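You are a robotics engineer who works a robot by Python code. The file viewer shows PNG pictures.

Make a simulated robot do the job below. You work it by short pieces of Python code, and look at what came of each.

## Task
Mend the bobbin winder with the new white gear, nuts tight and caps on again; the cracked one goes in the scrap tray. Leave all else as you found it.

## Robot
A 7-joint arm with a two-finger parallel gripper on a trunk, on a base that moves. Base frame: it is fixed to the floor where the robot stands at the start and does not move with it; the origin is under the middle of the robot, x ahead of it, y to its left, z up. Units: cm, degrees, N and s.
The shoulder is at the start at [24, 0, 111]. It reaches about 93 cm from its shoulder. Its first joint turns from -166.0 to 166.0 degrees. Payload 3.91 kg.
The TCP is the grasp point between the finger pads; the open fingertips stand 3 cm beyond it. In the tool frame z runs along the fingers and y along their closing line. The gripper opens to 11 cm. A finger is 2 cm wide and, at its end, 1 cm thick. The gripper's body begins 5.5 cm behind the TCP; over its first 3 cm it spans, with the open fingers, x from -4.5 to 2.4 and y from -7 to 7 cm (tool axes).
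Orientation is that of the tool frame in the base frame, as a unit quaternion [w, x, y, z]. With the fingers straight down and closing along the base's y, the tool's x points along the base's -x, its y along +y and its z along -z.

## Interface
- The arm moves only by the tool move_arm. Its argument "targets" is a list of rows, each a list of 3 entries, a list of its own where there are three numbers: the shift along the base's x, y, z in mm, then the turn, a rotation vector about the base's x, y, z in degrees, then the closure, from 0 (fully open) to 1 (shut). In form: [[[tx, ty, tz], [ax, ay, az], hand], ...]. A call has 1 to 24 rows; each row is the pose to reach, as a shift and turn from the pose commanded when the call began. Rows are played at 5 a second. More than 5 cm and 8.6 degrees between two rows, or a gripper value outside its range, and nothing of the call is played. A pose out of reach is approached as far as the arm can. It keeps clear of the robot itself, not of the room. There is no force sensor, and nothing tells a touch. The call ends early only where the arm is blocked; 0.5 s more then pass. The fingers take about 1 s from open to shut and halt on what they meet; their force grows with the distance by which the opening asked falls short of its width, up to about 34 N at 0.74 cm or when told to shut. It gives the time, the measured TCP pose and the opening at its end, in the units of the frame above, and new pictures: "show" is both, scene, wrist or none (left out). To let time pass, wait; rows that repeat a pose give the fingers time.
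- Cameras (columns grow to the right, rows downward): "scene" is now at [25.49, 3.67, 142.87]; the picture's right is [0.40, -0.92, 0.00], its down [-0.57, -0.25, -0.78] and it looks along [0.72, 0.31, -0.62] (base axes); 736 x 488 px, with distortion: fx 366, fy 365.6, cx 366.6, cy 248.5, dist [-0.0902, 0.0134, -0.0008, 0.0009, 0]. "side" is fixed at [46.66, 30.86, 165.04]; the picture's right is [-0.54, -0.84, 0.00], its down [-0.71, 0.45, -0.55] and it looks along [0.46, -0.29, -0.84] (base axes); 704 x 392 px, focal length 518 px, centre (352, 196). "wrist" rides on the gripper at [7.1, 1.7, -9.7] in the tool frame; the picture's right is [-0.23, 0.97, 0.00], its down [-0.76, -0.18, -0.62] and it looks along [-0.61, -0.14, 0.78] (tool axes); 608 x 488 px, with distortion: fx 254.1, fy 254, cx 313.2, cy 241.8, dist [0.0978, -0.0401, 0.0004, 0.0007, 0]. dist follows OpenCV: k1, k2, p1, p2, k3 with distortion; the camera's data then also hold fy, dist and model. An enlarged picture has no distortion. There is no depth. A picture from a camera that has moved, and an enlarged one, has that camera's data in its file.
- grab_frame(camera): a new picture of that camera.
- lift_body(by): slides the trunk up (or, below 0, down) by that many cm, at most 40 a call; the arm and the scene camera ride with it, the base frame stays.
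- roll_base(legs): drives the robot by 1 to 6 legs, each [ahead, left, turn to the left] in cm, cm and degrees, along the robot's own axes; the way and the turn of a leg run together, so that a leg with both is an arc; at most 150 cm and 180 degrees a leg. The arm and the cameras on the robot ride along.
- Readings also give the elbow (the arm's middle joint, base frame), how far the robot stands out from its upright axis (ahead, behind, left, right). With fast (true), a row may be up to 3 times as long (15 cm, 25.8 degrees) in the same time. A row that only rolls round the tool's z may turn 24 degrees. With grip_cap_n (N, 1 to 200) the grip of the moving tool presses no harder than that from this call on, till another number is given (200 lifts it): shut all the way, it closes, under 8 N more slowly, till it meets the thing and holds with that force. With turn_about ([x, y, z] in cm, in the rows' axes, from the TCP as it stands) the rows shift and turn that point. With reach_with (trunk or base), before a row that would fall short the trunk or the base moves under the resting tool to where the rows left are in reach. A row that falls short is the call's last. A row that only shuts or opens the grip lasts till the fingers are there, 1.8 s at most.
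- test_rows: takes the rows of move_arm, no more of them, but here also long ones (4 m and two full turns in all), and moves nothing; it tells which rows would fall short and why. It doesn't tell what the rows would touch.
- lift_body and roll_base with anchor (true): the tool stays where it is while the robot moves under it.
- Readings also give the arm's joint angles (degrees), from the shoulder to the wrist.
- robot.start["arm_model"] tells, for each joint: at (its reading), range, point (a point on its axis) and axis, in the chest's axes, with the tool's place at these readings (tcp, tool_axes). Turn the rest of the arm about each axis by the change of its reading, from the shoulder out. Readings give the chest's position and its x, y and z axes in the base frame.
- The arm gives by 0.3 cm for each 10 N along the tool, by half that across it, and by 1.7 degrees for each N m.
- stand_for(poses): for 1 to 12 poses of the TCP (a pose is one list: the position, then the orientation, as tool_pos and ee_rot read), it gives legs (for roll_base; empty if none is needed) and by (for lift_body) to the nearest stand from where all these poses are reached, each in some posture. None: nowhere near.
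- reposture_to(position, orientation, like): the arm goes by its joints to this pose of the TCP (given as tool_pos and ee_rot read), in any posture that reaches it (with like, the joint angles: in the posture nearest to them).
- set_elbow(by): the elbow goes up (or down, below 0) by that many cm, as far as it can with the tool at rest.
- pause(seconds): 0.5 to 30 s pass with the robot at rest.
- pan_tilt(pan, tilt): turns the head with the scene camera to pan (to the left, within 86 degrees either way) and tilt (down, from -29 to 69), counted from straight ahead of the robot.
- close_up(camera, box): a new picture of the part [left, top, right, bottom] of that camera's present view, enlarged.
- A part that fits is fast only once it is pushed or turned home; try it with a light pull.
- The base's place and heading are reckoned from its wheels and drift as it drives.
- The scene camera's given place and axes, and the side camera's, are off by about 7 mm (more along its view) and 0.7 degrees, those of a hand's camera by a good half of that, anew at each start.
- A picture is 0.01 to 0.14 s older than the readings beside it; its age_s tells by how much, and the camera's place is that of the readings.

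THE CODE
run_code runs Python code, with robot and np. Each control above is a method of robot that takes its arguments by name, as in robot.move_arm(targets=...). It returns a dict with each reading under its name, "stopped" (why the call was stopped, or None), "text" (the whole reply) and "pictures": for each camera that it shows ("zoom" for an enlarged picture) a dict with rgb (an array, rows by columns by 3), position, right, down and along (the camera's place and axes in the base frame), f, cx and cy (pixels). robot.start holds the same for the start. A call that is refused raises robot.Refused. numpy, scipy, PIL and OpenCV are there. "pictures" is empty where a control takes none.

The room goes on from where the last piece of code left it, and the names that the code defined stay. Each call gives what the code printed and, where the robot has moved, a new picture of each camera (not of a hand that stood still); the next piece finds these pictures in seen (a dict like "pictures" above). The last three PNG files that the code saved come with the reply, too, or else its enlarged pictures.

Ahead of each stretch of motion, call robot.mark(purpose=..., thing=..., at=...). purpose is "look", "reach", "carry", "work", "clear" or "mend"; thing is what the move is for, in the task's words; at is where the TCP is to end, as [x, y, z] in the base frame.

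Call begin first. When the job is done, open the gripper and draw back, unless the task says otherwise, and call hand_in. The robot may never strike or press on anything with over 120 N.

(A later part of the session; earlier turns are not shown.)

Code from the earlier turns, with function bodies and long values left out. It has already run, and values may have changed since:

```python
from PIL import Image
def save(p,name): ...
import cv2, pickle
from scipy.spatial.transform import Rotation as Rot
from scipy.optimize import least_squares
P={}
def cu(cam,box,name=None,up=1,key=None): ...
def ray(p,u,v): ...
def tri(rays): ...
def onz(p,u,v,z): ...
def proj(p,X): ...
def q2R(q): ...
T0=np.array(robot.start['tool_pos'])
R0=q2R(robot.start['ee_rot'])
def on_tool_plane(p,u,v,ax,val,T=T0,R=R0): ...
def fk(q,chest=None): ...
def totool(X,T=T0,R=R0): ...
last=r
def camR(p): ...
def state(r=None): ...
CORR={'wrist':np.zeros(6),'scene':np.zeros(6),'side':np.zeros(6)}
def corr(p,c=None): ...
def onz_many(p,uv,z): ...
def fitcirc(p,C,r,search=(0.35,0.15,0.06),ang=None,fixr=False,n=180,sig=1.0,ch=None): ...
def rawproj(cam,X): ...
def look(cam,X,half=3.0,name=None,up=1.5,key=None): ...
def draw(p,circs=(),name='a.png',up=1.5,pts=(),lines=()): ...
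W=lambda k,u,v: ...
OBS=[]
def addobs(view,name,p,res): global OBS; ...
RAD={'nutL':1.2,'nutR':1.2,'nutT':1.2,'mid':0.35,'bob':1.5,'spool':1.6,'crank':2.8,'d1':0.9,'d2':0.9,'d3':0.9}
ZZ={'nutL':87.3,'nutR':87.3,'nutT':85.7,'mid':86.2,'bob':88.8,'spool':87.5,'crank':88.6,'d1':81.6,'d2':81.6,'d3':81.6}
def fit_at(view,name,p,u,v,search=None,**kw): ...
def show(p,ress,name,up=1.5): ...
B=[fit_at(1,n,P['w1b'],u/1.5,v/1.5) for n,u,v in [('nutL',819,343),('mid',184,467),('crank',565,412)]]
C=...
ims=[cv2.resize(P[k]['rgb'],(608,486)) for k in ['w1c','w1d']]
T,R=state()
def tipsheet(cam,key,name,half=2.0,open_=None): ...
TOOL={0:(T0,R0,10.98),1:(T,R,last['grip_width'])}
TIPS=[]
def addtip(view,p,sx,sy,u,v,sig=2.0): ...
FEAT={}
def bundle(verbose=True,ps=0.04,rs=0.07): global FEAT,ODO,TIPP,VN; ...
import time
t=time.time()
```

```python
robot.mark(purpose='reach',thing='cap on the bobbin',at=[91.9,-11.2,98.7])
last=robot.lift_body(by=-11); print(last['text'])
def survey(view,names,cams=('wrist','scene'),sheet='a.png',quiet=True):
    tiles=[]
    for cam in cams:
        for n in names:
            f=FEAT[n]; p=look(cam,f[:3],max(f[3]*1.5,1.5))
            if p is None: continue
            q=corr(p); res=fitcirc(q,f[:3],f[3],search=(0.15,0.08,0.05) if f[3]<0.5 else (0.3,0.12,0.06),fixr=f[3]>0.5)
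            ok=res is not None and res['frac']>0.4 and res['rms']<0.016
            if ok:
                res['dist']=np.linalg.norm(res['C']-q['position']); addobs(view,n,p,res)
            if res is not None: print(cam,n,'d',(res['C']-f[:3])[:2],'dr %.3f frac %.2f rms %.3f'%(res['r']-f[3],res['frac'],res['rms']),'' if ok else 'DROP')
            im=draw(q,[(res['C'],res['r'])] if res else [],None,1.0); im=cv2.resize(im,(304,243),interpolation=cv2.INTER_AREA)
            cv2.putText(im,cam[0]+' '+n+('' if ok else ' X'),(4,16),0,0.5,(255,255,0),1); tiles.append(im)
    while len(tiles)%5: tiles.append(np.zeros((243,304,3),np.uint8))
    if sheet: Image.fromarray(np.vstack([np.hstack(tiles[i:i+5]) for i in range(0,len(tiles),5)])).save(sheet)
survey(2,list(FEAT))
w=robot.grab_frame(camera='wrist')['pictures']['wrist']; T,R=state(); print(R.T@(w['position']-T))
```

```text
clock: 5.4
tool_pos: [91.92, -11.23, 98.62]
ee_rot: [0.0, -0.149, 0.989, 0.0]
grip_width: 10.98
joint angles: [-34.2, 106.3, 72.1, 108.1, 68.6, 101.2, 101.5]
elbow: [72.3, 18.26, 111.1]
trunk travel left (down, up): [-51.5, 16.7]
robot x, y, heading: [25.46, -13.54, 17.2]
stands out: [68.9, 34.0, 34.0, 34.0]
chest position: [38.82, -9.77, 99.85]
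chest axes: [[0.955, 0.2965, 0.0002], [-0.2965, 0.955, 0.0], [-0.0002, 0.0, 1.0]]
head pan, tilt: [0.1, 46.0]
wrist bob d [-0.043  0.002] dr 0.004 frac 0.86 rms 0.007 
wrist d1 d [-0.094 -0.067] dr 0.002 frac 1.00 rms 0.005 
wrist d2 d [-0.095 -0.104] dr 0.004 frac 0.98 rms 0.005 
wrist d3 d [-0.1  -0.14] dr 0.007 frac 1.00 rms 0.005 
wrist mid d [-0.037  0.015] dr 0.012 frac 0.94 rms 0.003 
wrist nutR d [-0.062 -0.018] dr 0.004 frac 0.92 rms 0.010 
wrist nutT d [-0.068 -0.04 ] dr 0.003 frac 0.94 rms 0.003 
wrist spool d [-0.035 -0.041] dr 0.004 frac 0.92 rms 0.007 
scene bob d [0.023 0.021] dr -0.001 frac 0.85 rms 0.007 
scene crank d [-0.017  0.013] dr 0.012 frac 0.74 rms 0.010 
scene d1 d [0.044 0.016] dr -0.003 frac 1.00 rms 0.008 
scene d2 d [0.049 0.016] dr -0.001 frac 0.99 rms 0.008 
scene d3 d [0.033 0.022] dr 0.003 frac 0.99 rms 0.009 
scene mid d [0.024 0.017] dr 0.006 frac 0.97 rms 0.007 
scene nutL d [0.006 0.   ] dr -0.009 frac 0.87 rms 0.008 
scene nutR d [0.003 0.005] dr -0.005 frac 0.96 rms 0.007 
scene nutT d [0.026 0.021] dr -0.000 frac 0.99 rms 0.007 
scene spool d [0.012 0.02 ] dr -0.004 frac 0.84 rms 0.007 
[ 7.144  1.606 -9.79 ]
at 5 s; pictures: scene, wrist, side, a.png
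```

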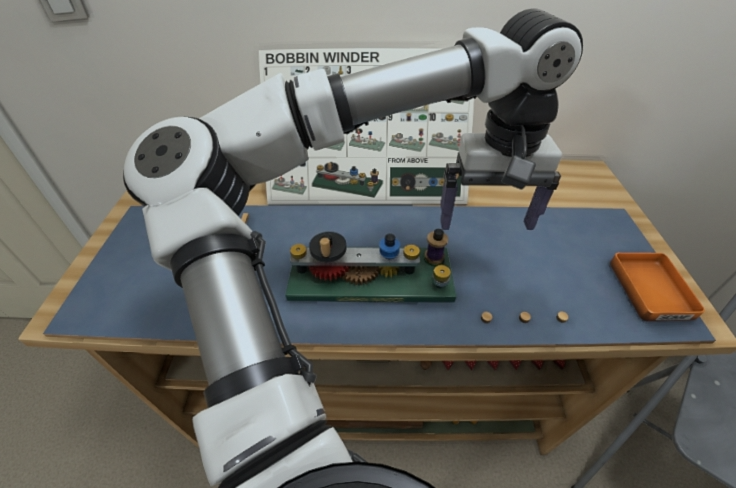

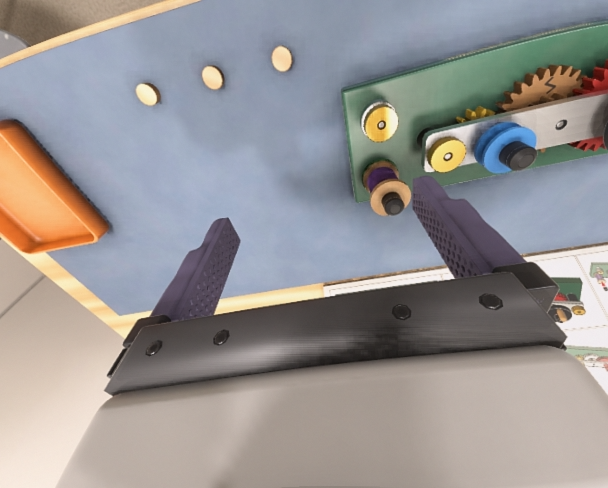

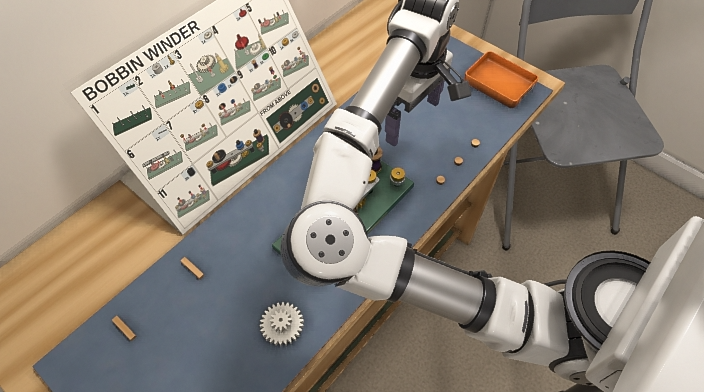

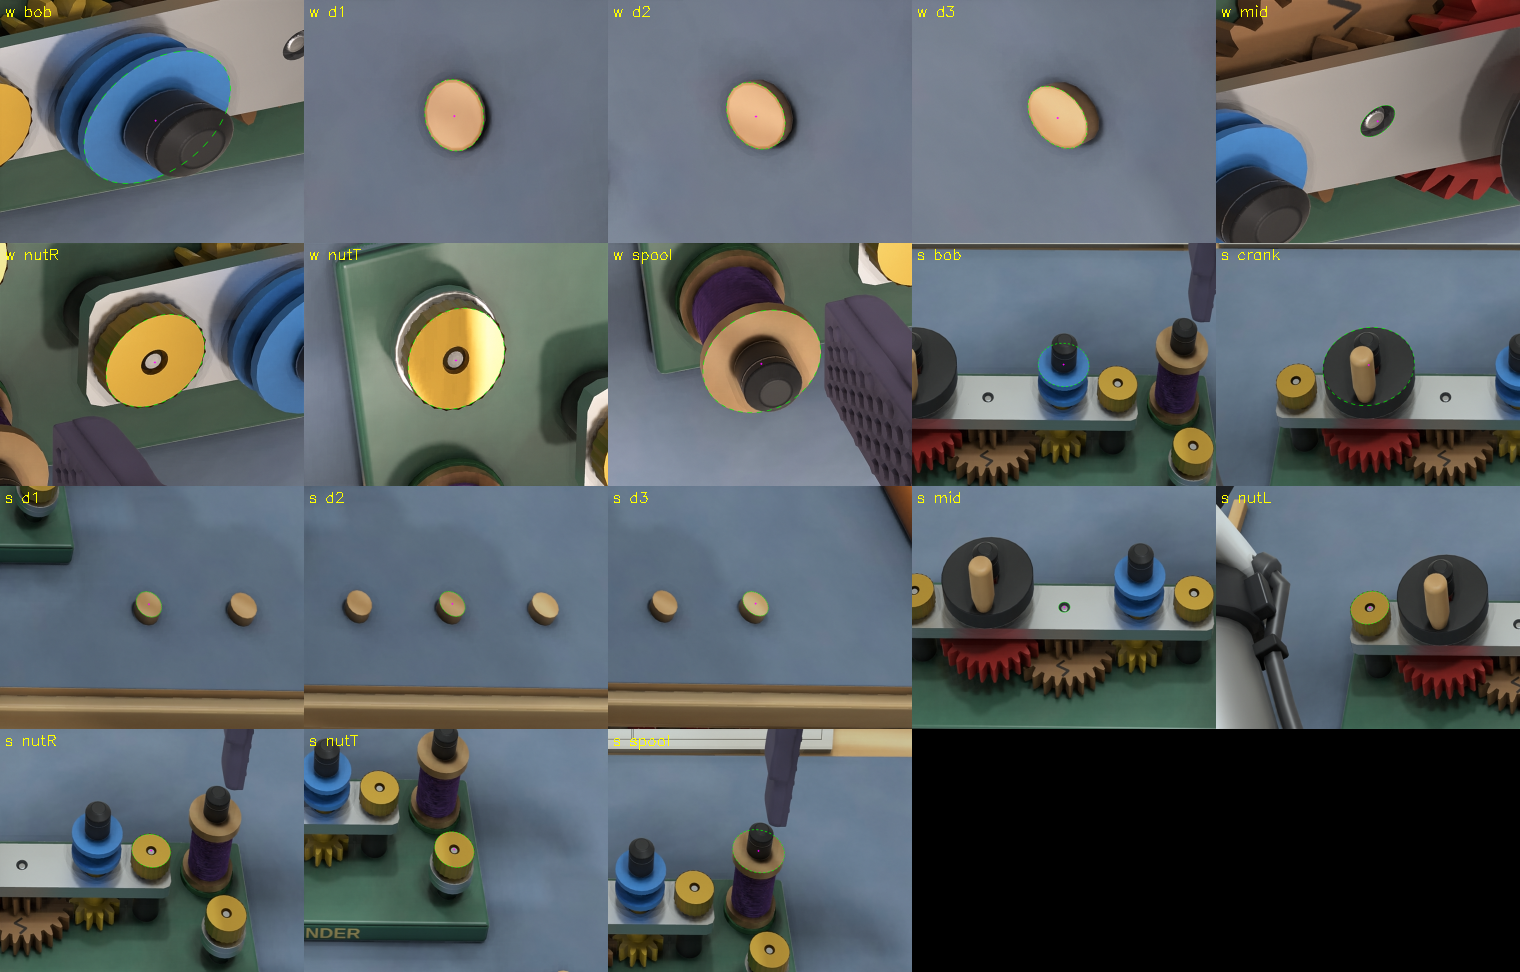

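```python
TOOL[2]=(T,R,last['grip_width'])
def orth(M): U,_,Vt=np.linalg.svd(M); return U@Vt
raw={v:[o['p'] for o in OBS if o['view']==v and o['cam']=='wrist'][0] for v in (0,1,2)}
XR=orth(sum(TOOL[v][1].T@camR(raw[v]) for v in raw)); XT=np.array([7.09,1.61,-9.65]); print(XR)
for v in raw: print(np.degrees(Rot.from_matrix(orth(camR(raw[v]))@(TOOL[v][1]@XR).T).as_rotvec()))
def tie(p,T,R):
    if p.get('tied'): return p
    Rc=orth(orth(camR(p))+R@XR); Rt=Rc@XR.T
    p['position']=T+Rt@XT; p['right'],p['down'],p['along']=Rc[:,0],Rc[:,1],Rc[:,2]; p['tied']=True; p['T']=T; p['R']=Rt
    return p
for o in OBS+TIPS:
    if o['cam']=='wrist': tie(o['p'],*TOOL[o['view']][:2])
for k,v in [('g2',0),('g3',0),('w1a',1),('w1b',1),('w1c',1),('w1d',1),('tw1p',1),('tw1m',1)]: tie(P[k],*TOOL[v][:2])
_cu=cu
def cu(cam,box,name=None,up=1,key=None):
    p=_cu(cam,box,name,up,key)
    if cam=='wrist': tie(p,*state())
    return p
def rawproj(cam,X):
    p=dict(robot.grab_frame(camera=cam)['pictures'][cam]); p['cam']=cam
    if cam=='wrist': tie(p,*state())
    q=corr(p)
    d=(np.array(X)-q['position'])@camR(q); x=d[...,0]/d[...,2]; y=d[...,1]/d[...,2]
    k=p.get('dist',np.zeros(5)); r2=np.minimum(x*x+y*y,2.6); s=1+k[0]*r2+k[1]*r2*r2
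    return np.stack([p['cx']+p['f']*x*s,p['cy']+p['f']*y*s],-1),d[...,2],p
from scipy.sparse import lil_matrix
def bundle(verbose=True):
    global VN,ODO,TIPP
    names=sorted({o['name'] for o in OBS}); views=sorted({(o['view'],o['cam']) for o in OBS+TIPS if o['cam']!='side'}|{(o['view'],'wrist') for o in TIPS})
    cams=['wrist','scene','side']; x0=[*CORR['wrist'],*CORR['scene'],*CORR['side'],*ODO,*TIPP]
    for n in names: x0+=list(FEAT[n])
    nb=len(x0); x0+=[0]*(6*len(views)); x0=np.array(x0,float)
    vi={v:i for i,v in enumerate(views)}; ni={n:i for i,n in enumerate(names)}
    AL=OBS+TIPS; no=len(OBS)
    Rc=np.array([orth(camR(o['p'])) for o in AL]); Pc=np.array([o['p']['position'] for o in AL]); ci=np.array([cams.index(o['cam']) for o in AL])
    vj=np.array([vi.get((o['view'],o['cam']),-1) for o in AL]); od0=np.array([o['view']==0 and o['cam']!='side' for o in AL])
    xy=np.array([[(o['uv'][0]-o['p']['cx'])/o['p']['f'],(o['uv'][1]-o['p']['cy'])/o['p']['f']] for o in AL]); ff=np.array([o['p']['f'] for o in AL])
    fi=np.array([ni[o['name']] for o in OBS]); rd=np.array([o['r']/o['dist'] if o['r'] else 0 for o in OBS])
    tT=np.array([TOOL[o['view']][0] for o in TIPS]); tR=np.array([[a['p']['R'] for a in AL if a['view']==o['view'] and a['cam']=='wrist'][0] for o in TIPS]); tg=np.array([TOOL[o['view']][2] for o in TIPS])
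    tv=np.array([vi[(o['view'],'wrist')] for o in TIPS]); ts=np.array([[o['sx'],o['sy']] for o in TIPS]); t0=np.array([o['view']==0 for o in TIPS]); tsig=np.array([o['sig'] for o in TIPS])
    piv=np.array([o['p']['T'] if o['cam']=='wrist' else o['p']['position'] for o in AL]); c0=np.array([88.,0,0])
    vs=np.array([[.025]*3+[.06]*3 if v[1]=='wrist' else [.08]*3+[.08]*3 for v in views])
    def res(x,rep=False):
        cc=x[:18].reshape(3,6); od=x[18:21]; tp=x[21:24]; F=x[24:nb].reshape(-1,4); vn=np.vstack([x[nb:].reshape(-1,6),np.zeros(6)])
        Rv=Rot.from_rotvec(np.radians(vn[:,3:])).as_matrix(); Rz=Rot.from_euler('z',od[2],degrees=True).as_matrix(); o3=np.array([od[0],od[1],0])
        pos=Pc+np.einsum('nij,nj->ni',Rc,cc[ci,:3]); Rr=Rc@Rot.from_rotvec(np.radians(cc[:,3:])).as_matrix()[ci]
        pos=piv+vn[vj,:3]+np.einsum('nij,nj->ni',Rv[vj],pos-piv); Rr=Rv[vj]@Rr
        pos[od0]=(pos[od0]-c0)@Rz.T+c0+o3; Rr[od0]=Rz@Rr[od0]
        loc=np.stack([ts[:,0]*tp[0],ts[:,1]*(tg/2+tp[1]),np.full(len(tg),tp[2])],1)
        Xt=tT+vn[tv,:3]+np.einsum('nij,nj->ni',Rv[tv]@tR,loc); Xt[t0]=(Xt[t0]-c0)@Rz.T+c0+o3
        X=np.vstack([F[fi,:3],Xt]); d=np.einsum('ni,nij->nj',X-pos,Rr); e=d[:,:2]/d[:,2:]-xy; dist=np.linalg.norm(d,axis=1)
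        s=0.008+0.0002*dist[:no]; e1=e[:no]*d[:no,2:]/s[:,None]; e2=np.where(rd>0,(F[fi,3]-rd*dist[:no])/0.015,0); e3=e[no:]*(ff[no:]/tsig)[:,None]
        if rep:
            for o,a,b,c in zip(OBS,e1,e2,s):
                if np.abs(a).max()>2.5 or abs(b)>2.5: print(o['view'],o['cam'],o['name'],a*c,'%.3f'%(b*.015))
            for o,a in zip(TIPS,e3):
                if np.abs(a).max()>2: print('tip',o['view'],o['cam'],o['sx'],o['sy'],a)
            return cc,od,tp,F,vn
        return np.concatenate([e1.ravel(),e2,e3.ravel(),cc[0]/[.5,.5,1,.5,.5,.5],cc[1]/[.7,.7,1,.7,.7,.7],cc[2]/[1,1,1.2,.9,.9,.9],od/.7,(tp-[0.93,0.03,2.97])/[.1,.04,.03],(vn[:-1]/vs).ravel(),(F[:,3]-x0[24:nb].reshape(-1,4)[:,3])/1.0])
    sol=least_squares(res,x0,loss='soft_l1',f_scale=2.0,x_scale=0.1)
    cc,ODO,TIPP,F,vn=res(sol.x,True); VN={v:vn[i] for v,i in vi.items()}
    sdv=np.sqrt(np.diag(np.linalg.pinv(sol.jac.T@sol.jac)))
    for i,c in enumerate(cams): CORR[c]=cc[i].copy()
    FEAT.update({n:F[i].copy() for n,i in ni.items()})
    if verbose:
        print('cost',sol.cost,len(sol.fun),len(x0))
        for i,c in enumerate(cams): print(c,cc[i],'+-',sdv[6*i:6*i+6])
        print('odo',ODO,'tip',TIPP)
        for i,n in enumerate(names): print(n,F[i],'+-',sdv[24+4*i:27+4*i])
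t=time.time(); bundle(); print(time.time()-t)
for v in VN: print(v,VN[v])
look('scene',FEAT['bob'][:3]+[0,0,-0.5],4.5,'a.png',1.7,key='sB2'); look('scene',FEAT['crank'][:3]+[0,0,-0.5],4.5,'b.png',1.7,key='sC2'); look('wrist',FEAT['bob'][:3],3.5,'c.png',1.7,key='wB2')
```

```text
[[-0.226 -0.761 -0.608]
 [ 0.974 -0.176 -0.141]
 [ 0.    -0.624  0.782]]
[-0.056  0.022 -0.013]
[ 0.077 -0.012  0.07 ]
[-0.017  0.008 -0.057]
cost 16.95960774772032 276 100
wrist [-0.277 -0.364 -1.434  0.103 -0.11   0.165] +- [0.049 0.044 0.078 0.13  0.157 0.095]
scene [ 0.459 -0.172  0.057  0.266 -0.388  0.095] +- [0.169 0.135 0.169 0.13  0.166 0.113]
side [0.231 0.199 0.092 0.134 0.225 0.098] +- [0.285 0.234 0.28  0.141 0.187 0.11 ]
odo [-0.097 -0.296 -0.066] tip [0.96  0.092 2.971]
bob [89.305  2.235 90.401  1.604] +- [0.062 0.055 0.089]
crank [86.565 11.477 90.272  2.886] +- [0.077 0.081 0.103]
d1 [ 85.385 -14.567  83.439   0.796] +- [0.059 0.041 0.104]
d2 [ 87.102 -20.35   83.452   0.794] +- [0.06  0.049 0.107]
d3 [ 88.817 -26.132  83.463   0.794] +- [0.064 0.061 0.11 ]
mid [87.935  6.864 87.84   0.37 ] +- [0.072 0.07  0.101]
nutL [85.185 16.12  89.043  1.234] +- [0.086 0.096 0.113]
nutR [90.308 -1.136 89.068  1.237] +- [0.061 0.049 0.09 ]
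nutT [88.636 -6.46  87.666  1.233] +- [0.056 0.039 0.091]
spool [94.17  -4.606 89.175  1.705] +- [0.063 0.043 0.091]
0.37108898162841797
(0, 'scene') [ 0.024  0.037  0.018  0.027 -0.049  0.068]
(0, 'wrist') [-0.002 -0.004  0.001 -0.003  0.003 -0.018]
(1, 'scene') [-0.004 -0.01   0.011 -0.023  0.011 -0.018]
(1, 'wrist') [-0.005  0.004 -0.028 -0.012 -0.004 -0.013]
(2, 'scene') [-0.022 -0.029 -0.023 -0.002  0.035 -0.042]
(2, 'wrist') [ 0.008 -0.     0.025  0.016  0.     0.03 ]
at 5 s; pictures: a.png, b.png, c.png
```

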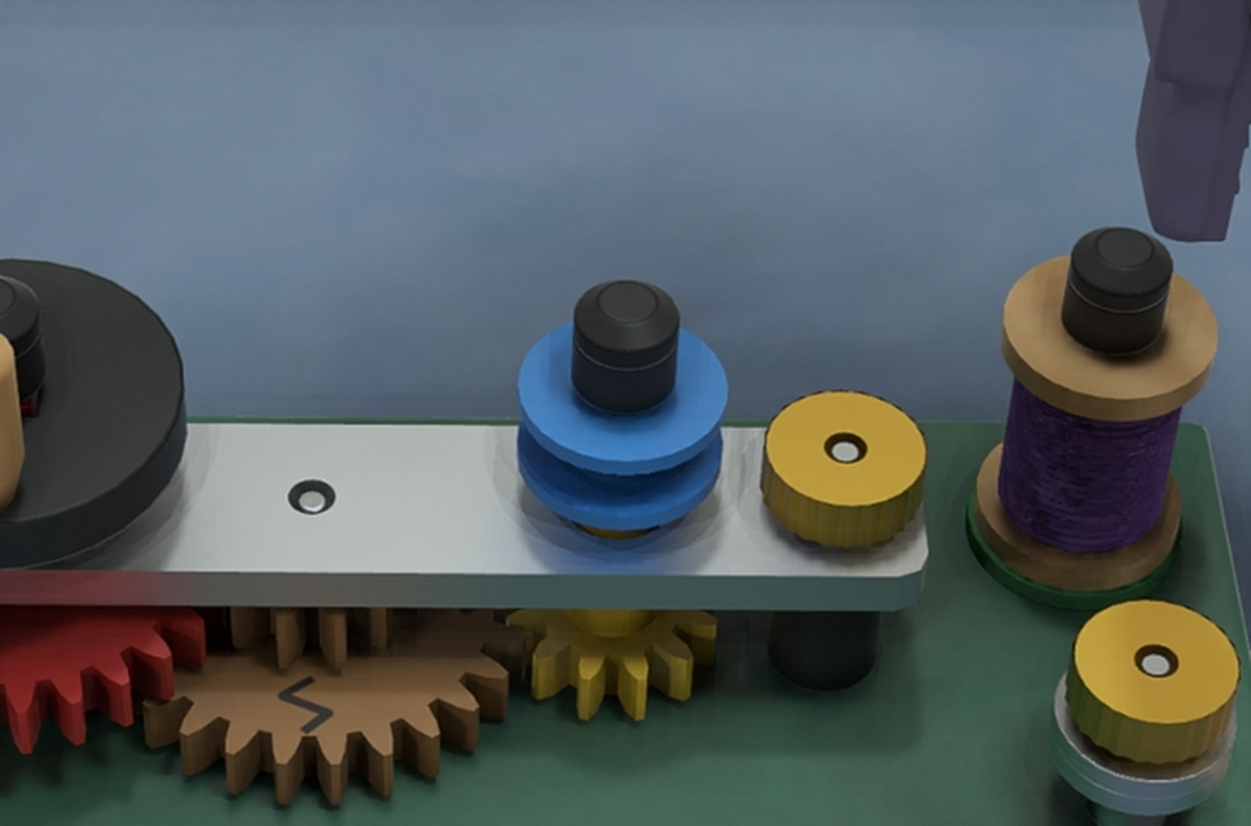

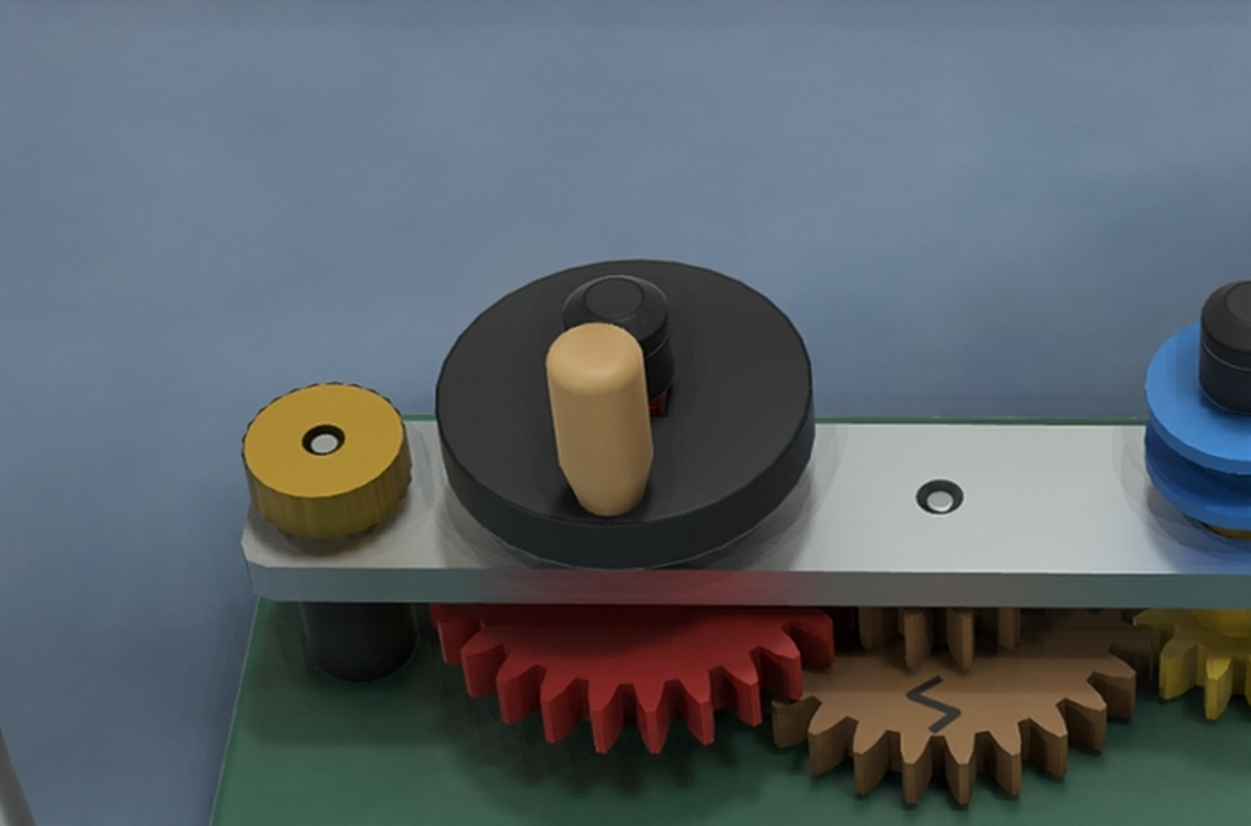

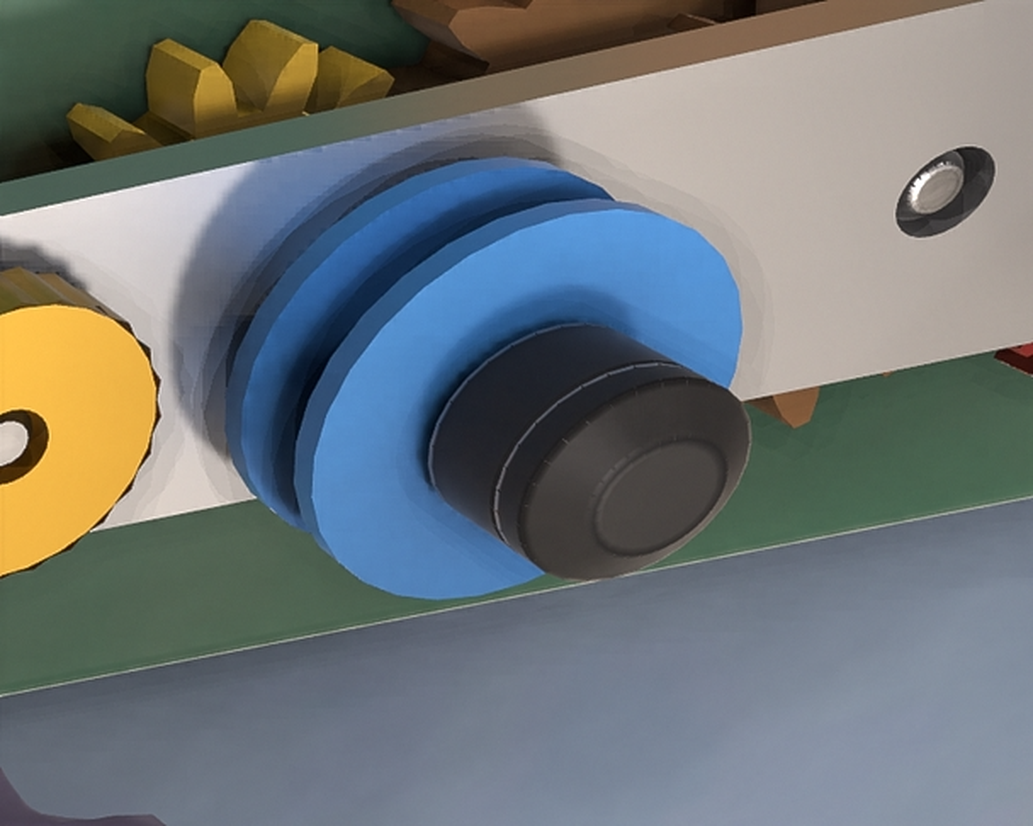

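```python
dv=(FEAT['nutL']-FEAT['nutR'])[:2]; tv=np.r_[dv/np.linalg.norm(dv),0]; nv=np.array([tv[1],-tv[0],0]); H0=np.degrees(np.arctan2(nv[1],nv[0])); print('heading',H0)
ORG=np.r_[(FEAT['nutL']+FEAT['nutR'])[:2]/2,0]
def W2B(n,t,z): return ORG+n*nv+t*tv+np.array([0,0,z])
def B2W(X): d=np.array(X)[...,:3]-ORG; return np.stack([d@nv,d@tv,d[...,2]],-1)
for n in FEAT: print(n,B2W(FEAT[n]))
def on_n(p,u,v,n,up=1.0):
    o,d=ray(corr(p),(u+.5)/up-.5,(v+.5)/up-.5); return B2W(o+d*((n-(o-ORG)@nv)/(d@nv)))
def on_z(p,u,v,z,up=1.0): return B2W(onz(corr(p),(u+.5)/up-.5,(v+.5)/up-.5,z))
p=P['sB2']
for nm,u,v,n in [('capTop',626,302,0),('capShoulder',626,350,-.8),('capLine',626,366,-.8),('capBot',625,411,-.8),('capL',573,350,0),('capR',679,350,0),('bobTop',622,460,-1.6),('bobTopB',622,474,-1.6),('bobLowT',620,518,-1.6),('bobLowB',620,531,-1.6),('nutT',845,504,-1.22),('nutB',843,549,-1.25),('spacerB',822,688,-.85),('brownT',333,765,-3.45),('brownB',333,806,-3.45),('pinB',337,673,-1.7),('yelT',637,680,-1.7),('yelB',637,720,-1.7)]: print(nm,on_n(p,u,v,n,1.7))
zb=FEAT['mid'][2]; print('bridge back',on_z(p,420,424,zb,1.7),'front',on_z(p,420,573,zb,1.7),'end',on_z(p,928,545,zb,1.7)); print(on_n(p,420,607,on_z(p,420,573,zb,1.7)[0],1.7))
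p=P['sC2']
for nm,u,v,n in [('capTop',613,298,0),('crankT',622,521,-2.89),('crankB',622,568,-2.89),('redT',655,708,-3.45),('redB',655,752,-3.45),('knob',594,348,-2.2)]: print(nm,on_n(p,u,v,n,1.7))
look('scene',W2B(-4,-14,83),5,'a.png',1.5,key='sF2'); look('wrist',W2B(-5,-16,83),5,'b.png',1.5,key='wF2')
```

```text
heading 16.53405955637263
bob [-0.002 -5.483 90.401]
crank [ 0.001  4.157 90.272]
d1 [ -8.541 -20.475  83.439]
d2 [ -8.542 -26.507  83.452]
d3 [ -8.543 -32.538  83.463]
mid [ 0.002 -0.655 87.84 ]
nutL [-0.     9.    89.043]
nutR [-0.    -9.    89.068]
nutT [ -3.118 -13.628  87.666]
spool [  2.715 -13.425  89.175]
capTop [ 0.    -5.411 92.272]
capShoulder [-0.8   -5.398 92.051]
capLine [-0.8   -5.412 91.717]
capBot [-0.8   -5.435 90.76 ]
capL [-0.    -4.649 91.256]
capR [-0.    -6.253 91.274]
bobTop [-1.6   -5.377 90.524]
bobTopB [-1.6   -5.389 90.22 ]
bobLowT [-1.6   -5.397 89.246]
bobLowB [-1.6   -5.408 88.954]
nutT [-1.22  -8.851 89.196]
nutB [-1.25  -8.899 88.209]
spacerB [-0.85  -8.895 84.411]
brownT [-3.45  -1.008 85.506]
brownB [-3.45 -0.99 84.48]
pinB [-1.7   -1.025 85.669]
yelT [-1.7   -5.807 85.566]
yelB [-1.7   -5.849 84.573]
bridge back [ 1.744 -2.308 87.84 ] front [-1.497 -2.346 87.84 ] end [ -0.812 -10.287  87.84 ]
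[-1.497 -2.346 87.043]
capTop [-0.     4.206 92.251]
crankT [-2.89   3.954 90.432]
crankB [-2.89   4.041 89.39 ]
redT [-3.45   3.693 86.786]
redB [-3.45   3.775 85.713]
knob [-2.2    4.181 93.356]
at 5 s; pictures: a.png, b.png
```

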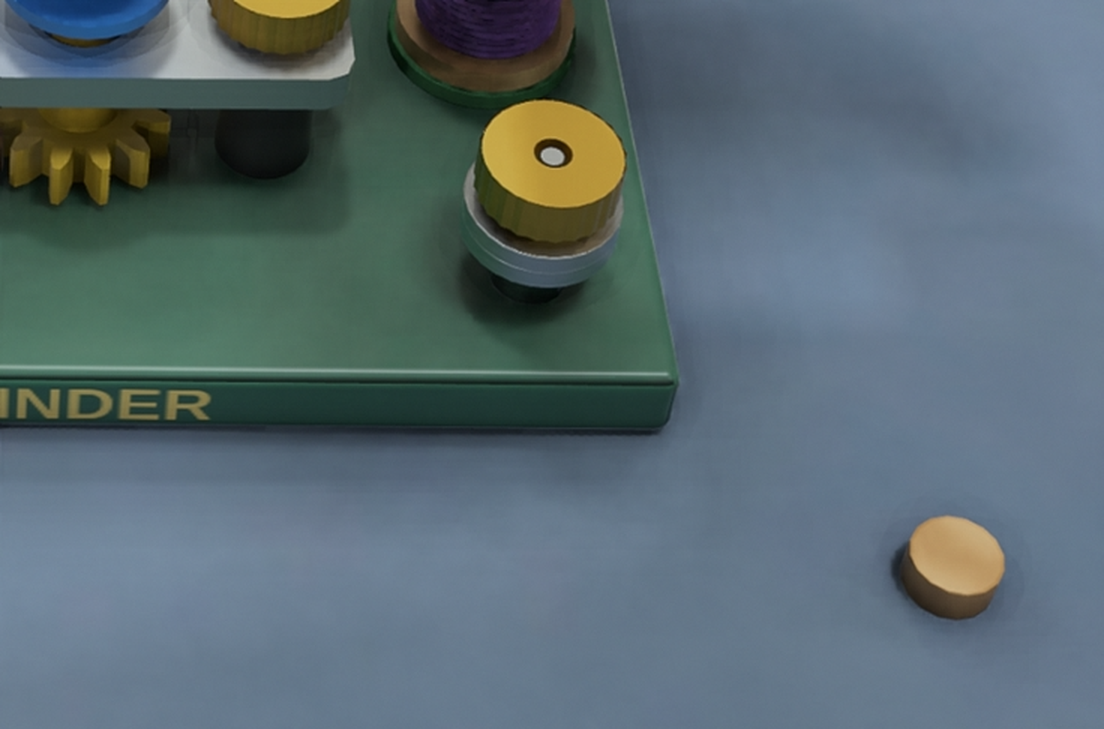

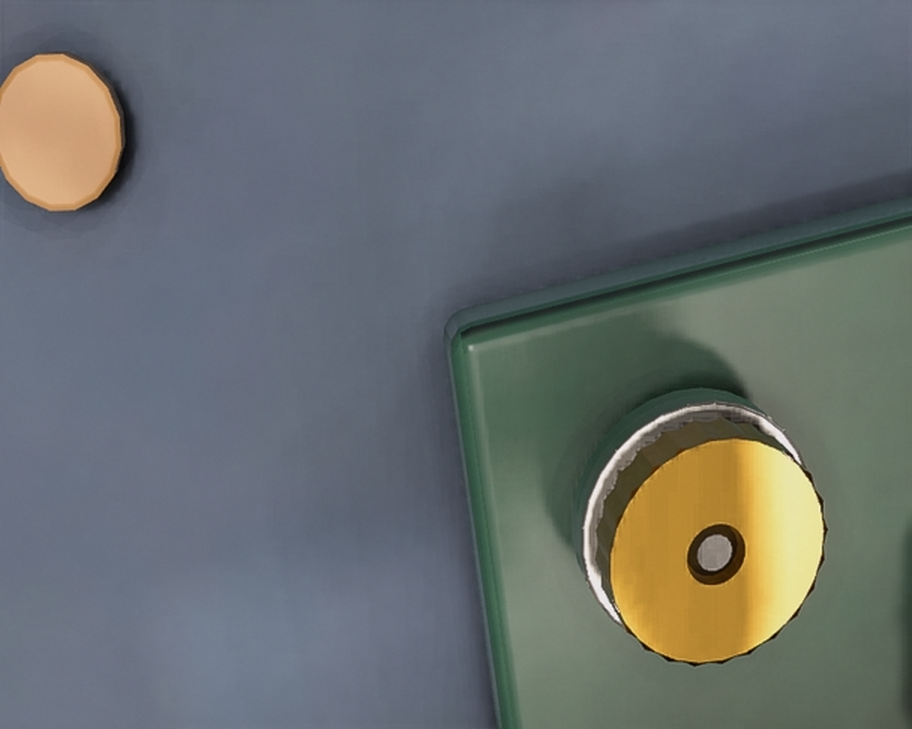

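```python
print('disc',on_n(P['sF2'],956,595,-8.54-.8,1.5),on_n(P['sF2'],948,618,-8.54-.8,1.5))
RD=np.diag([-1.,1,-1])
def Rpsi(psi): return Rot.from_euler('z',H0+psi,degrees=True).as_matrix()@RD
PSI=0.0
def getpsi(R,near):
    M=R@RD; a=np.degrees(np.arctan2(M[1,0]-M[0,1],M[0,0]+M[1,1]))-H0
    return a+360*np.round((near-a)/360)
def tilt(R): z=R[:,2]; return np.degrees([z@nv,z@tv])
def clos(w): return float(np.clip(1-w/11.0,0,1))
GW=11.0; LOG=[]
def rep(r=None):
    r=r or last; T,R=state(r)
    print('t=%.1f W'%r['clock'],B2W(T),'psi %.2f'%getpsi(R,PSI),'tilt',np.round(tilt(R),2),'w',r['grip_width'],'j',r['joint angles'],'trunk',r['trunk travel left (down, up)'][0],'STOP '+str(r['stopped']) if r['stopped'] else '')
def play(rows,**kw):
    global last
    for i in range(0,len(rows),24):
        part=rows[i:i+24]
        if i:
            b=rows[i-1]; Rb=Rot.from_rotvec(np.radians(b[1]))
            part=[[list(np.array(x[0])-b[0]),list(np.degrees((Rot.from_rotvec(np.radians(x[1]))*Rb.inv()).as_rotvec())),x[2]] for x in part]
        part=[[[float(a) for a in x[0]],[float(a) for a in x[1]],float(x[2])] for x in part]
        last=robot.move_arm(targets=part,**kw); LOG.append((part,{k:v for k,v in last.items() if k!='pictures'}))
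        if last['stopped']: print(last['text']); break
    return last
def plan(wps,start,v=4.0,vr=8.0,acc=1.6,round_=1.5,vend=None):
    """wps: list of (n,t,z,psi,w[,vmax]); rounded polyline with eased speed; returns array rows of n,t,z,psi,w"""
    Q=[np.array(start,float)]+[np.array(w[:5],float) for w in wps]; vm=[w[5] if len(w)>5 else v for w in wps]
    L=lambda d:max(np.linalg.norm(d[:3]),abs(d[3])*v/vr,abs(d[4])*v/2.5*0.6,1e-6)
    pts=[Q[0]];vv=[vm[0]]
    for i in range(1,len(Q)):
        a,b=Q[i-1],Q[i]; rr=0
        if i<len(Q)-1:
            c=Q[i+1]; rr=min(round_,0.45*L(b-a),0.45*L(c-b))
        e=b-(b-a)*rr/L(b-a); s0=pts[-1]; k=max(2,int(L(e-s0)/0.02))
        for j in range(1,k+1): pts.append(s0+(e-s0)*j/k); vv.append(vm[i-1])
        if rr>0:
            f=b+(c-b)*rr/L(c-b); k=max(2,int(2*rr/0.02))
            for j in range(1,k+1): s=j/k; pts.append((1-s)**2*e+2*s*(1-s)*b+s*s*f); vv.append(min(vm[i-1],vm[i],2.2))
    pts=np.array(pts); ds=np.array([L(d) for d in np.diff(pts,axis=0)]); vv=np.array(vv,float); vv[0]=0.05; vv[-1]=0.05 if vend is None else vend
    for i in range(1,len(vv)): vv[i]=min(vv[i],np.sqrt(vv[i-1]**2+2*acc*ds[i-1]))
    for i in range(len(vv)-2,-1,-1): vv[i]=min(vv[i],np.sqrt(vv[i+1]**2+2*acc*0.7*ds[i]))
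    tt=np.r_[0,np.cumsum(2*ds/(vv[1:]+vv[:-1]))]; n=max(1,int(np.ceil(tt[-1])))
    ts=np.linspace(0,tt[-1],n+1)[1:]
    return np.stack([np.interp(ts,tt,pts[:,k]) for k in range(5)],1)
CMD=None   # commanded n,t,z,psi as I track it
def go(wps,rel=False,extra=(),fixtilt=True,test=False,**kw):
    """absolute move from the measured pose (rel=False) or from the tracked command (rel=True)"""
    global PSI,GW,CMD
    pk={k:kw.pop(k) for k in list(kw) if k in('v','vr','acc','round_','vend')}
    T,R=state(); s=np.r_[B2W(T),getpsi(R,PSI),GW] if not rel else np.r_[CMD,GW]
    A=plan(wps,s,**pk) if len(wps) else np.zeros((0,5))
    if len(extra): A=np.vstack([A,np.array(extra,float)])
    dR=Rot.from_matrix(Rpsi(s[3])@R.T).as_rotvec() if (fixtilt and not rel) else np.zeros(3)
    rows=[]
    for i,a in enumerate(A):
        rv=(Rot.from_euler('z',a[3]-s[3],degrees=True)*Rot.from_rotvec(dR*min(1,(i+1)/min(len(A),4)))).as_rotvec()
        rows.append([list((W2B(*a[:3])-W2B(*s[:3]))*10),list(np.degrees(rv)),clos(a[4])])
    if test: print(len(rows)); print(A); print(robot.test_rows(targets=rows[:24])['text']); return A
    play(rows,**kw); PSI=A[-1][3]; GW=A[-1][4]; CMD=A[-1][:4].copy(); print(len(rows),'rows',end='; '); rep()
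rep()
robot.mark(purpose='reach',thing='cap on the bobbin',at=list(W2B(0,-5.48,93.75)))
go([(0,-5.48,96.4,0,3.2)],v=3.5)
T,R=state(); TOOL[3]=(T,R,last['grip_width'])
survey(3,list(FEAT))
```

```text
disc [ -9.34  -20.217  83.583] [ -9.34  -20.245  82.87 ]
t=5.4 W [ -1.327 -19.136  98.62 ] psi 0.60 tilt [0. 0.] w 10.98 j [-34.2, 106.3, 72.1, 108.1, 68.6, 101.2, 101.5] trunk -51.5 
7 rows; t=7.3 W [ 0.003 -5.553 96.33 ] psi 0.26 tilt [0.13 0.1 ] w 3.21 j [-54.4, 103.1, 72.2, 113.9, 70.6, 100.4, 117.1] trunk -51.5 
wrist bob d [ 0.066 -0.122] dr 0.002 frac 0.83 rms 0.006 
wrist crank d [ 0.034 -0.118] dr 0.023 frac 0.72 rms 0.007 
wrist d1 d [ 0.063 -0.167] dr 0.002 frac 1.00 rms 0.005 
wrist d2 d [ 0.067 -0.184] dr 0.003 frac 1.00 rms 0.006 
wrist mid d [ 0.064 -0.116] dr 0.008 frac 1.00 rms 0.002 
wrist nutL d [ 0.054 -0.106] dr -0.002 frac 0.91 rms 0.004 
wrist nutR d [ 0.07  -0.132] dr -0.000 frac 0.97 rms 0.006 
wrist nutT d [ 0.065 -0.143] dr 0.002 frac 1.00 rms 0.003 
wrist spool d [ 0.087 -0.144] dr 0.003 frac 0.88 rms 0.005 
scene bob d [0.066 0.063] dr -0.004 frac 0.82 rms 0.008 
scene crank d [0.061 0.077] dr 0.000 frac 0.79 rms 0.013 
scene d1 d [0.083 0.039] dr -0.002 frac 1.00 rms 0.008 
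scene d2 d [0.087 0.037] dr 0.000 frac 0.99 rms 0.008 
scene d3 d [0.093 0.028] dr 0.002 frac 0.98 rms 0.009 
scene mid d [0.078 0.07 ] dr 0.002 frac 0.91 rms 0.007 
scene nutL d [0.06  0.073] dr -0.005 frac 0.97 rms 0.009 
scene nutR d [0.071 0.048] dr -0.006 frac 0.91 rms 0.007 
scene nutT d [0.074 0.053] dr 0.001 frac 1.00 rms 0.007 
scene spool d [0.085 0.057] dr 0.001 frac 0.84 rms 0.007
at 7 s; pictures: scene, wrist, side, a.png
```

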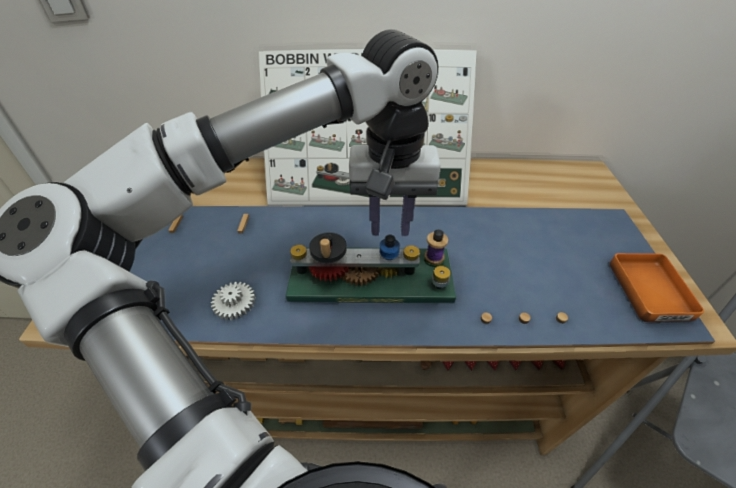

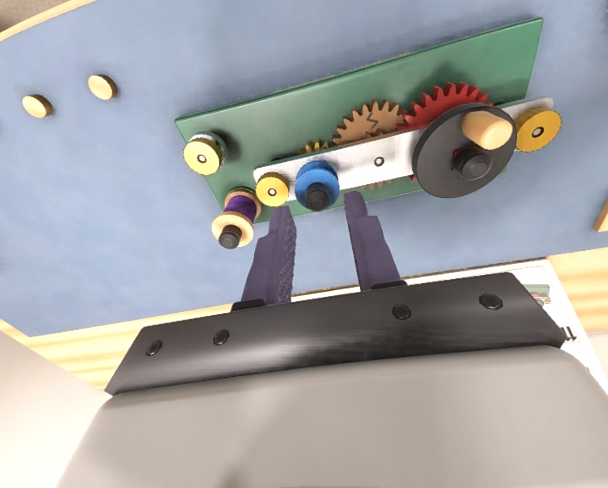

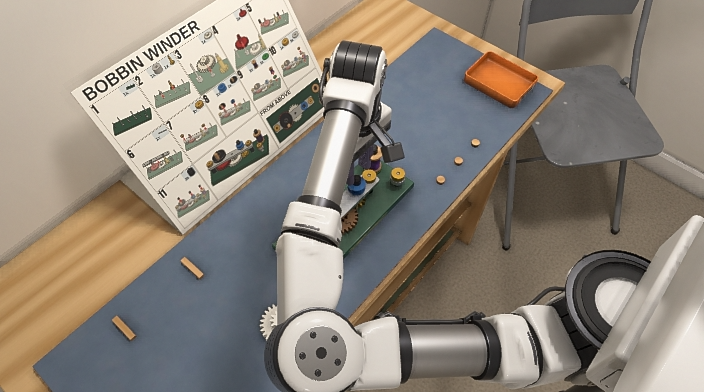

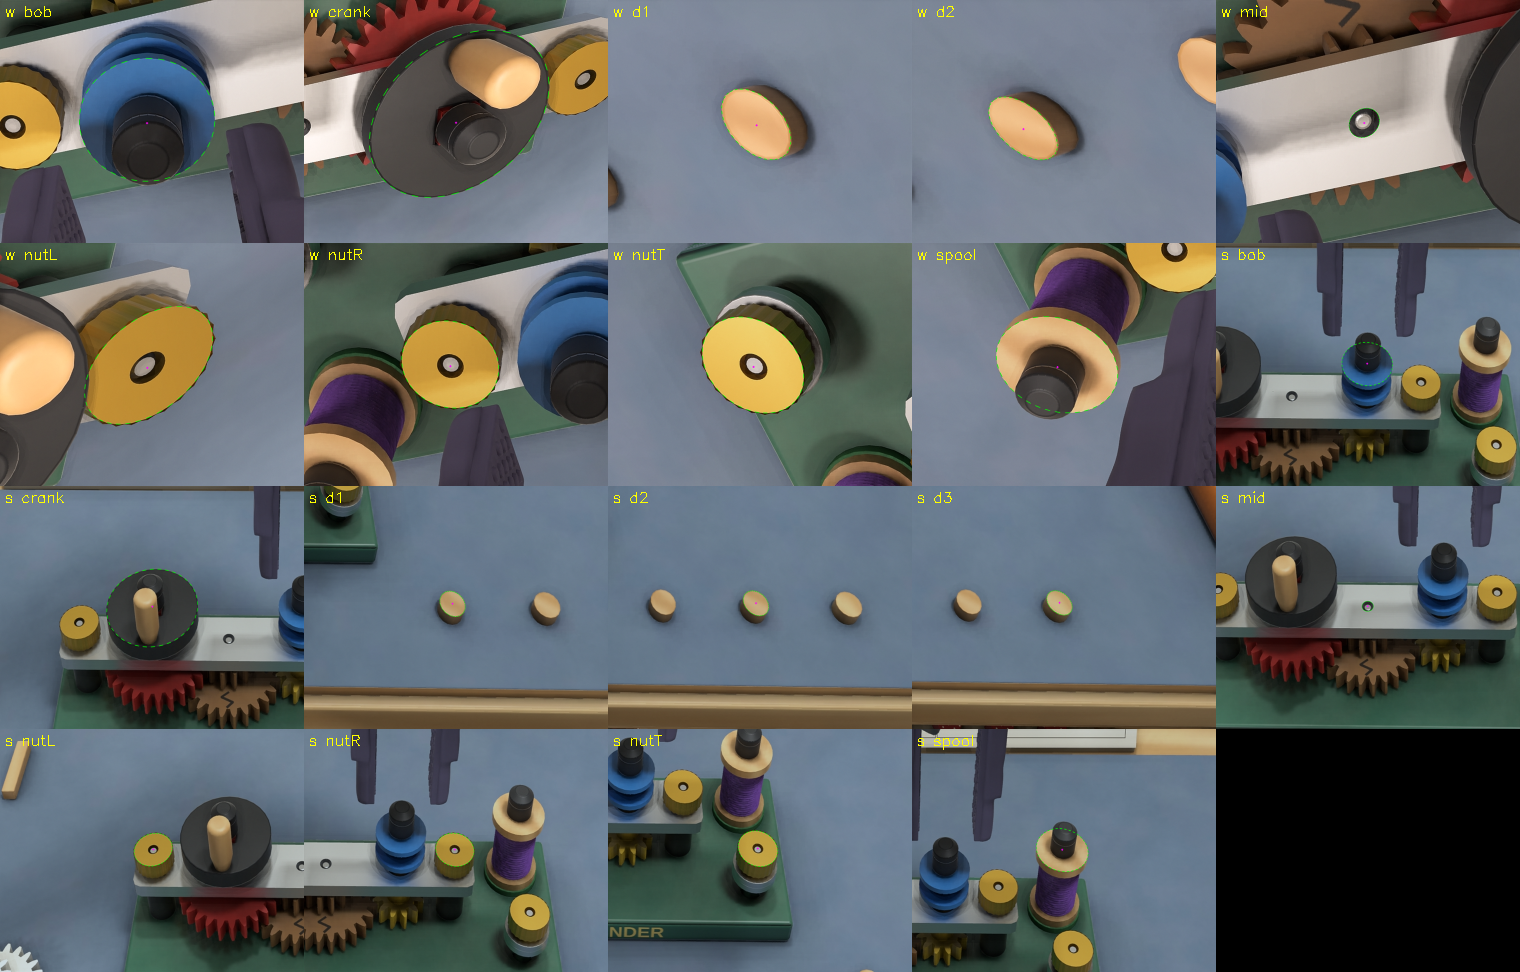

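```python
r=robot.pause(seconds=0.5); rep(last); rep(r); print(last['tool_pos'],r['tool_pos'],last['ee_rot'],r['ee_rot'])
w=robot.grab_frame(camera='wrist')['pictures']['wrist']; T,R=state(r); print(R.T@(w['position']-T), np.degrees(Rot.from_matrix(orth(camR(w))@(R@XR).T).as_rotvec()))
def tipsview(cam,name,key,half=3.0,up=1.7):
    T,R=state(); p=look(cam,T+R@np.array([0,0,3.0]),half,key=key); g=last['grip_width']
    q=corr(p); q['rgb']=(255*(p['rgb']/255.)**0.65).astype(np.uint8)
    pts=[T+R@np.array([sx*TIPP[0],sy*(g/2+TIPP[1]),TIPP[2]]) for sx in(1,-1) for sy in (1,-1)]
    draw(q,[],name,up,pts); print(cam,[np.round((proj(q,X)+.5)*up-.5,1) for X in pts]); return p
tipsview('wrist','a.png','t3w',2.0); tipsview('scene','b.png','t3s')
```

```text
t=7.3 W [ 0.003 -5.553 96.33 ] psi 0.26 tilt [0.13 0.1 ] w 3.21 j [-54.4, 103.1, 72.2, 113.9, 70.6, 100.4, 117.1] trunk -51.5 
t=7.8 W [ 0.046 -5.586 96.32 ] psi 0.26 tilt [0.13 0.1 ] w 3.21 j [-54.3, 103.1, 72.3, 113.8, 70.7, 100.4, 117.1] trunk -51.5 
[89.33, 2.17, 96.33] [89.38, 2.15, 96.32] [0.001, -0.146, 0.989, 0.001] [0.001, -0.146, 0.989, 0.001]
[ 7.002  1.802 -9.633] [-0.032  0.066 -0.152]
wrist [array([767.8, 219. ]), array([204.9, 336.7]), array([816.7, 488.9]), array([291.6, 590.6])]
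scene [array([509.7, 457.9]), array([742. , 459.2]), array([508.2, 369. ]), array([734.8, 370.3])]
at 8 s; pictures: scene, wrist, side, a.png, b.png
```

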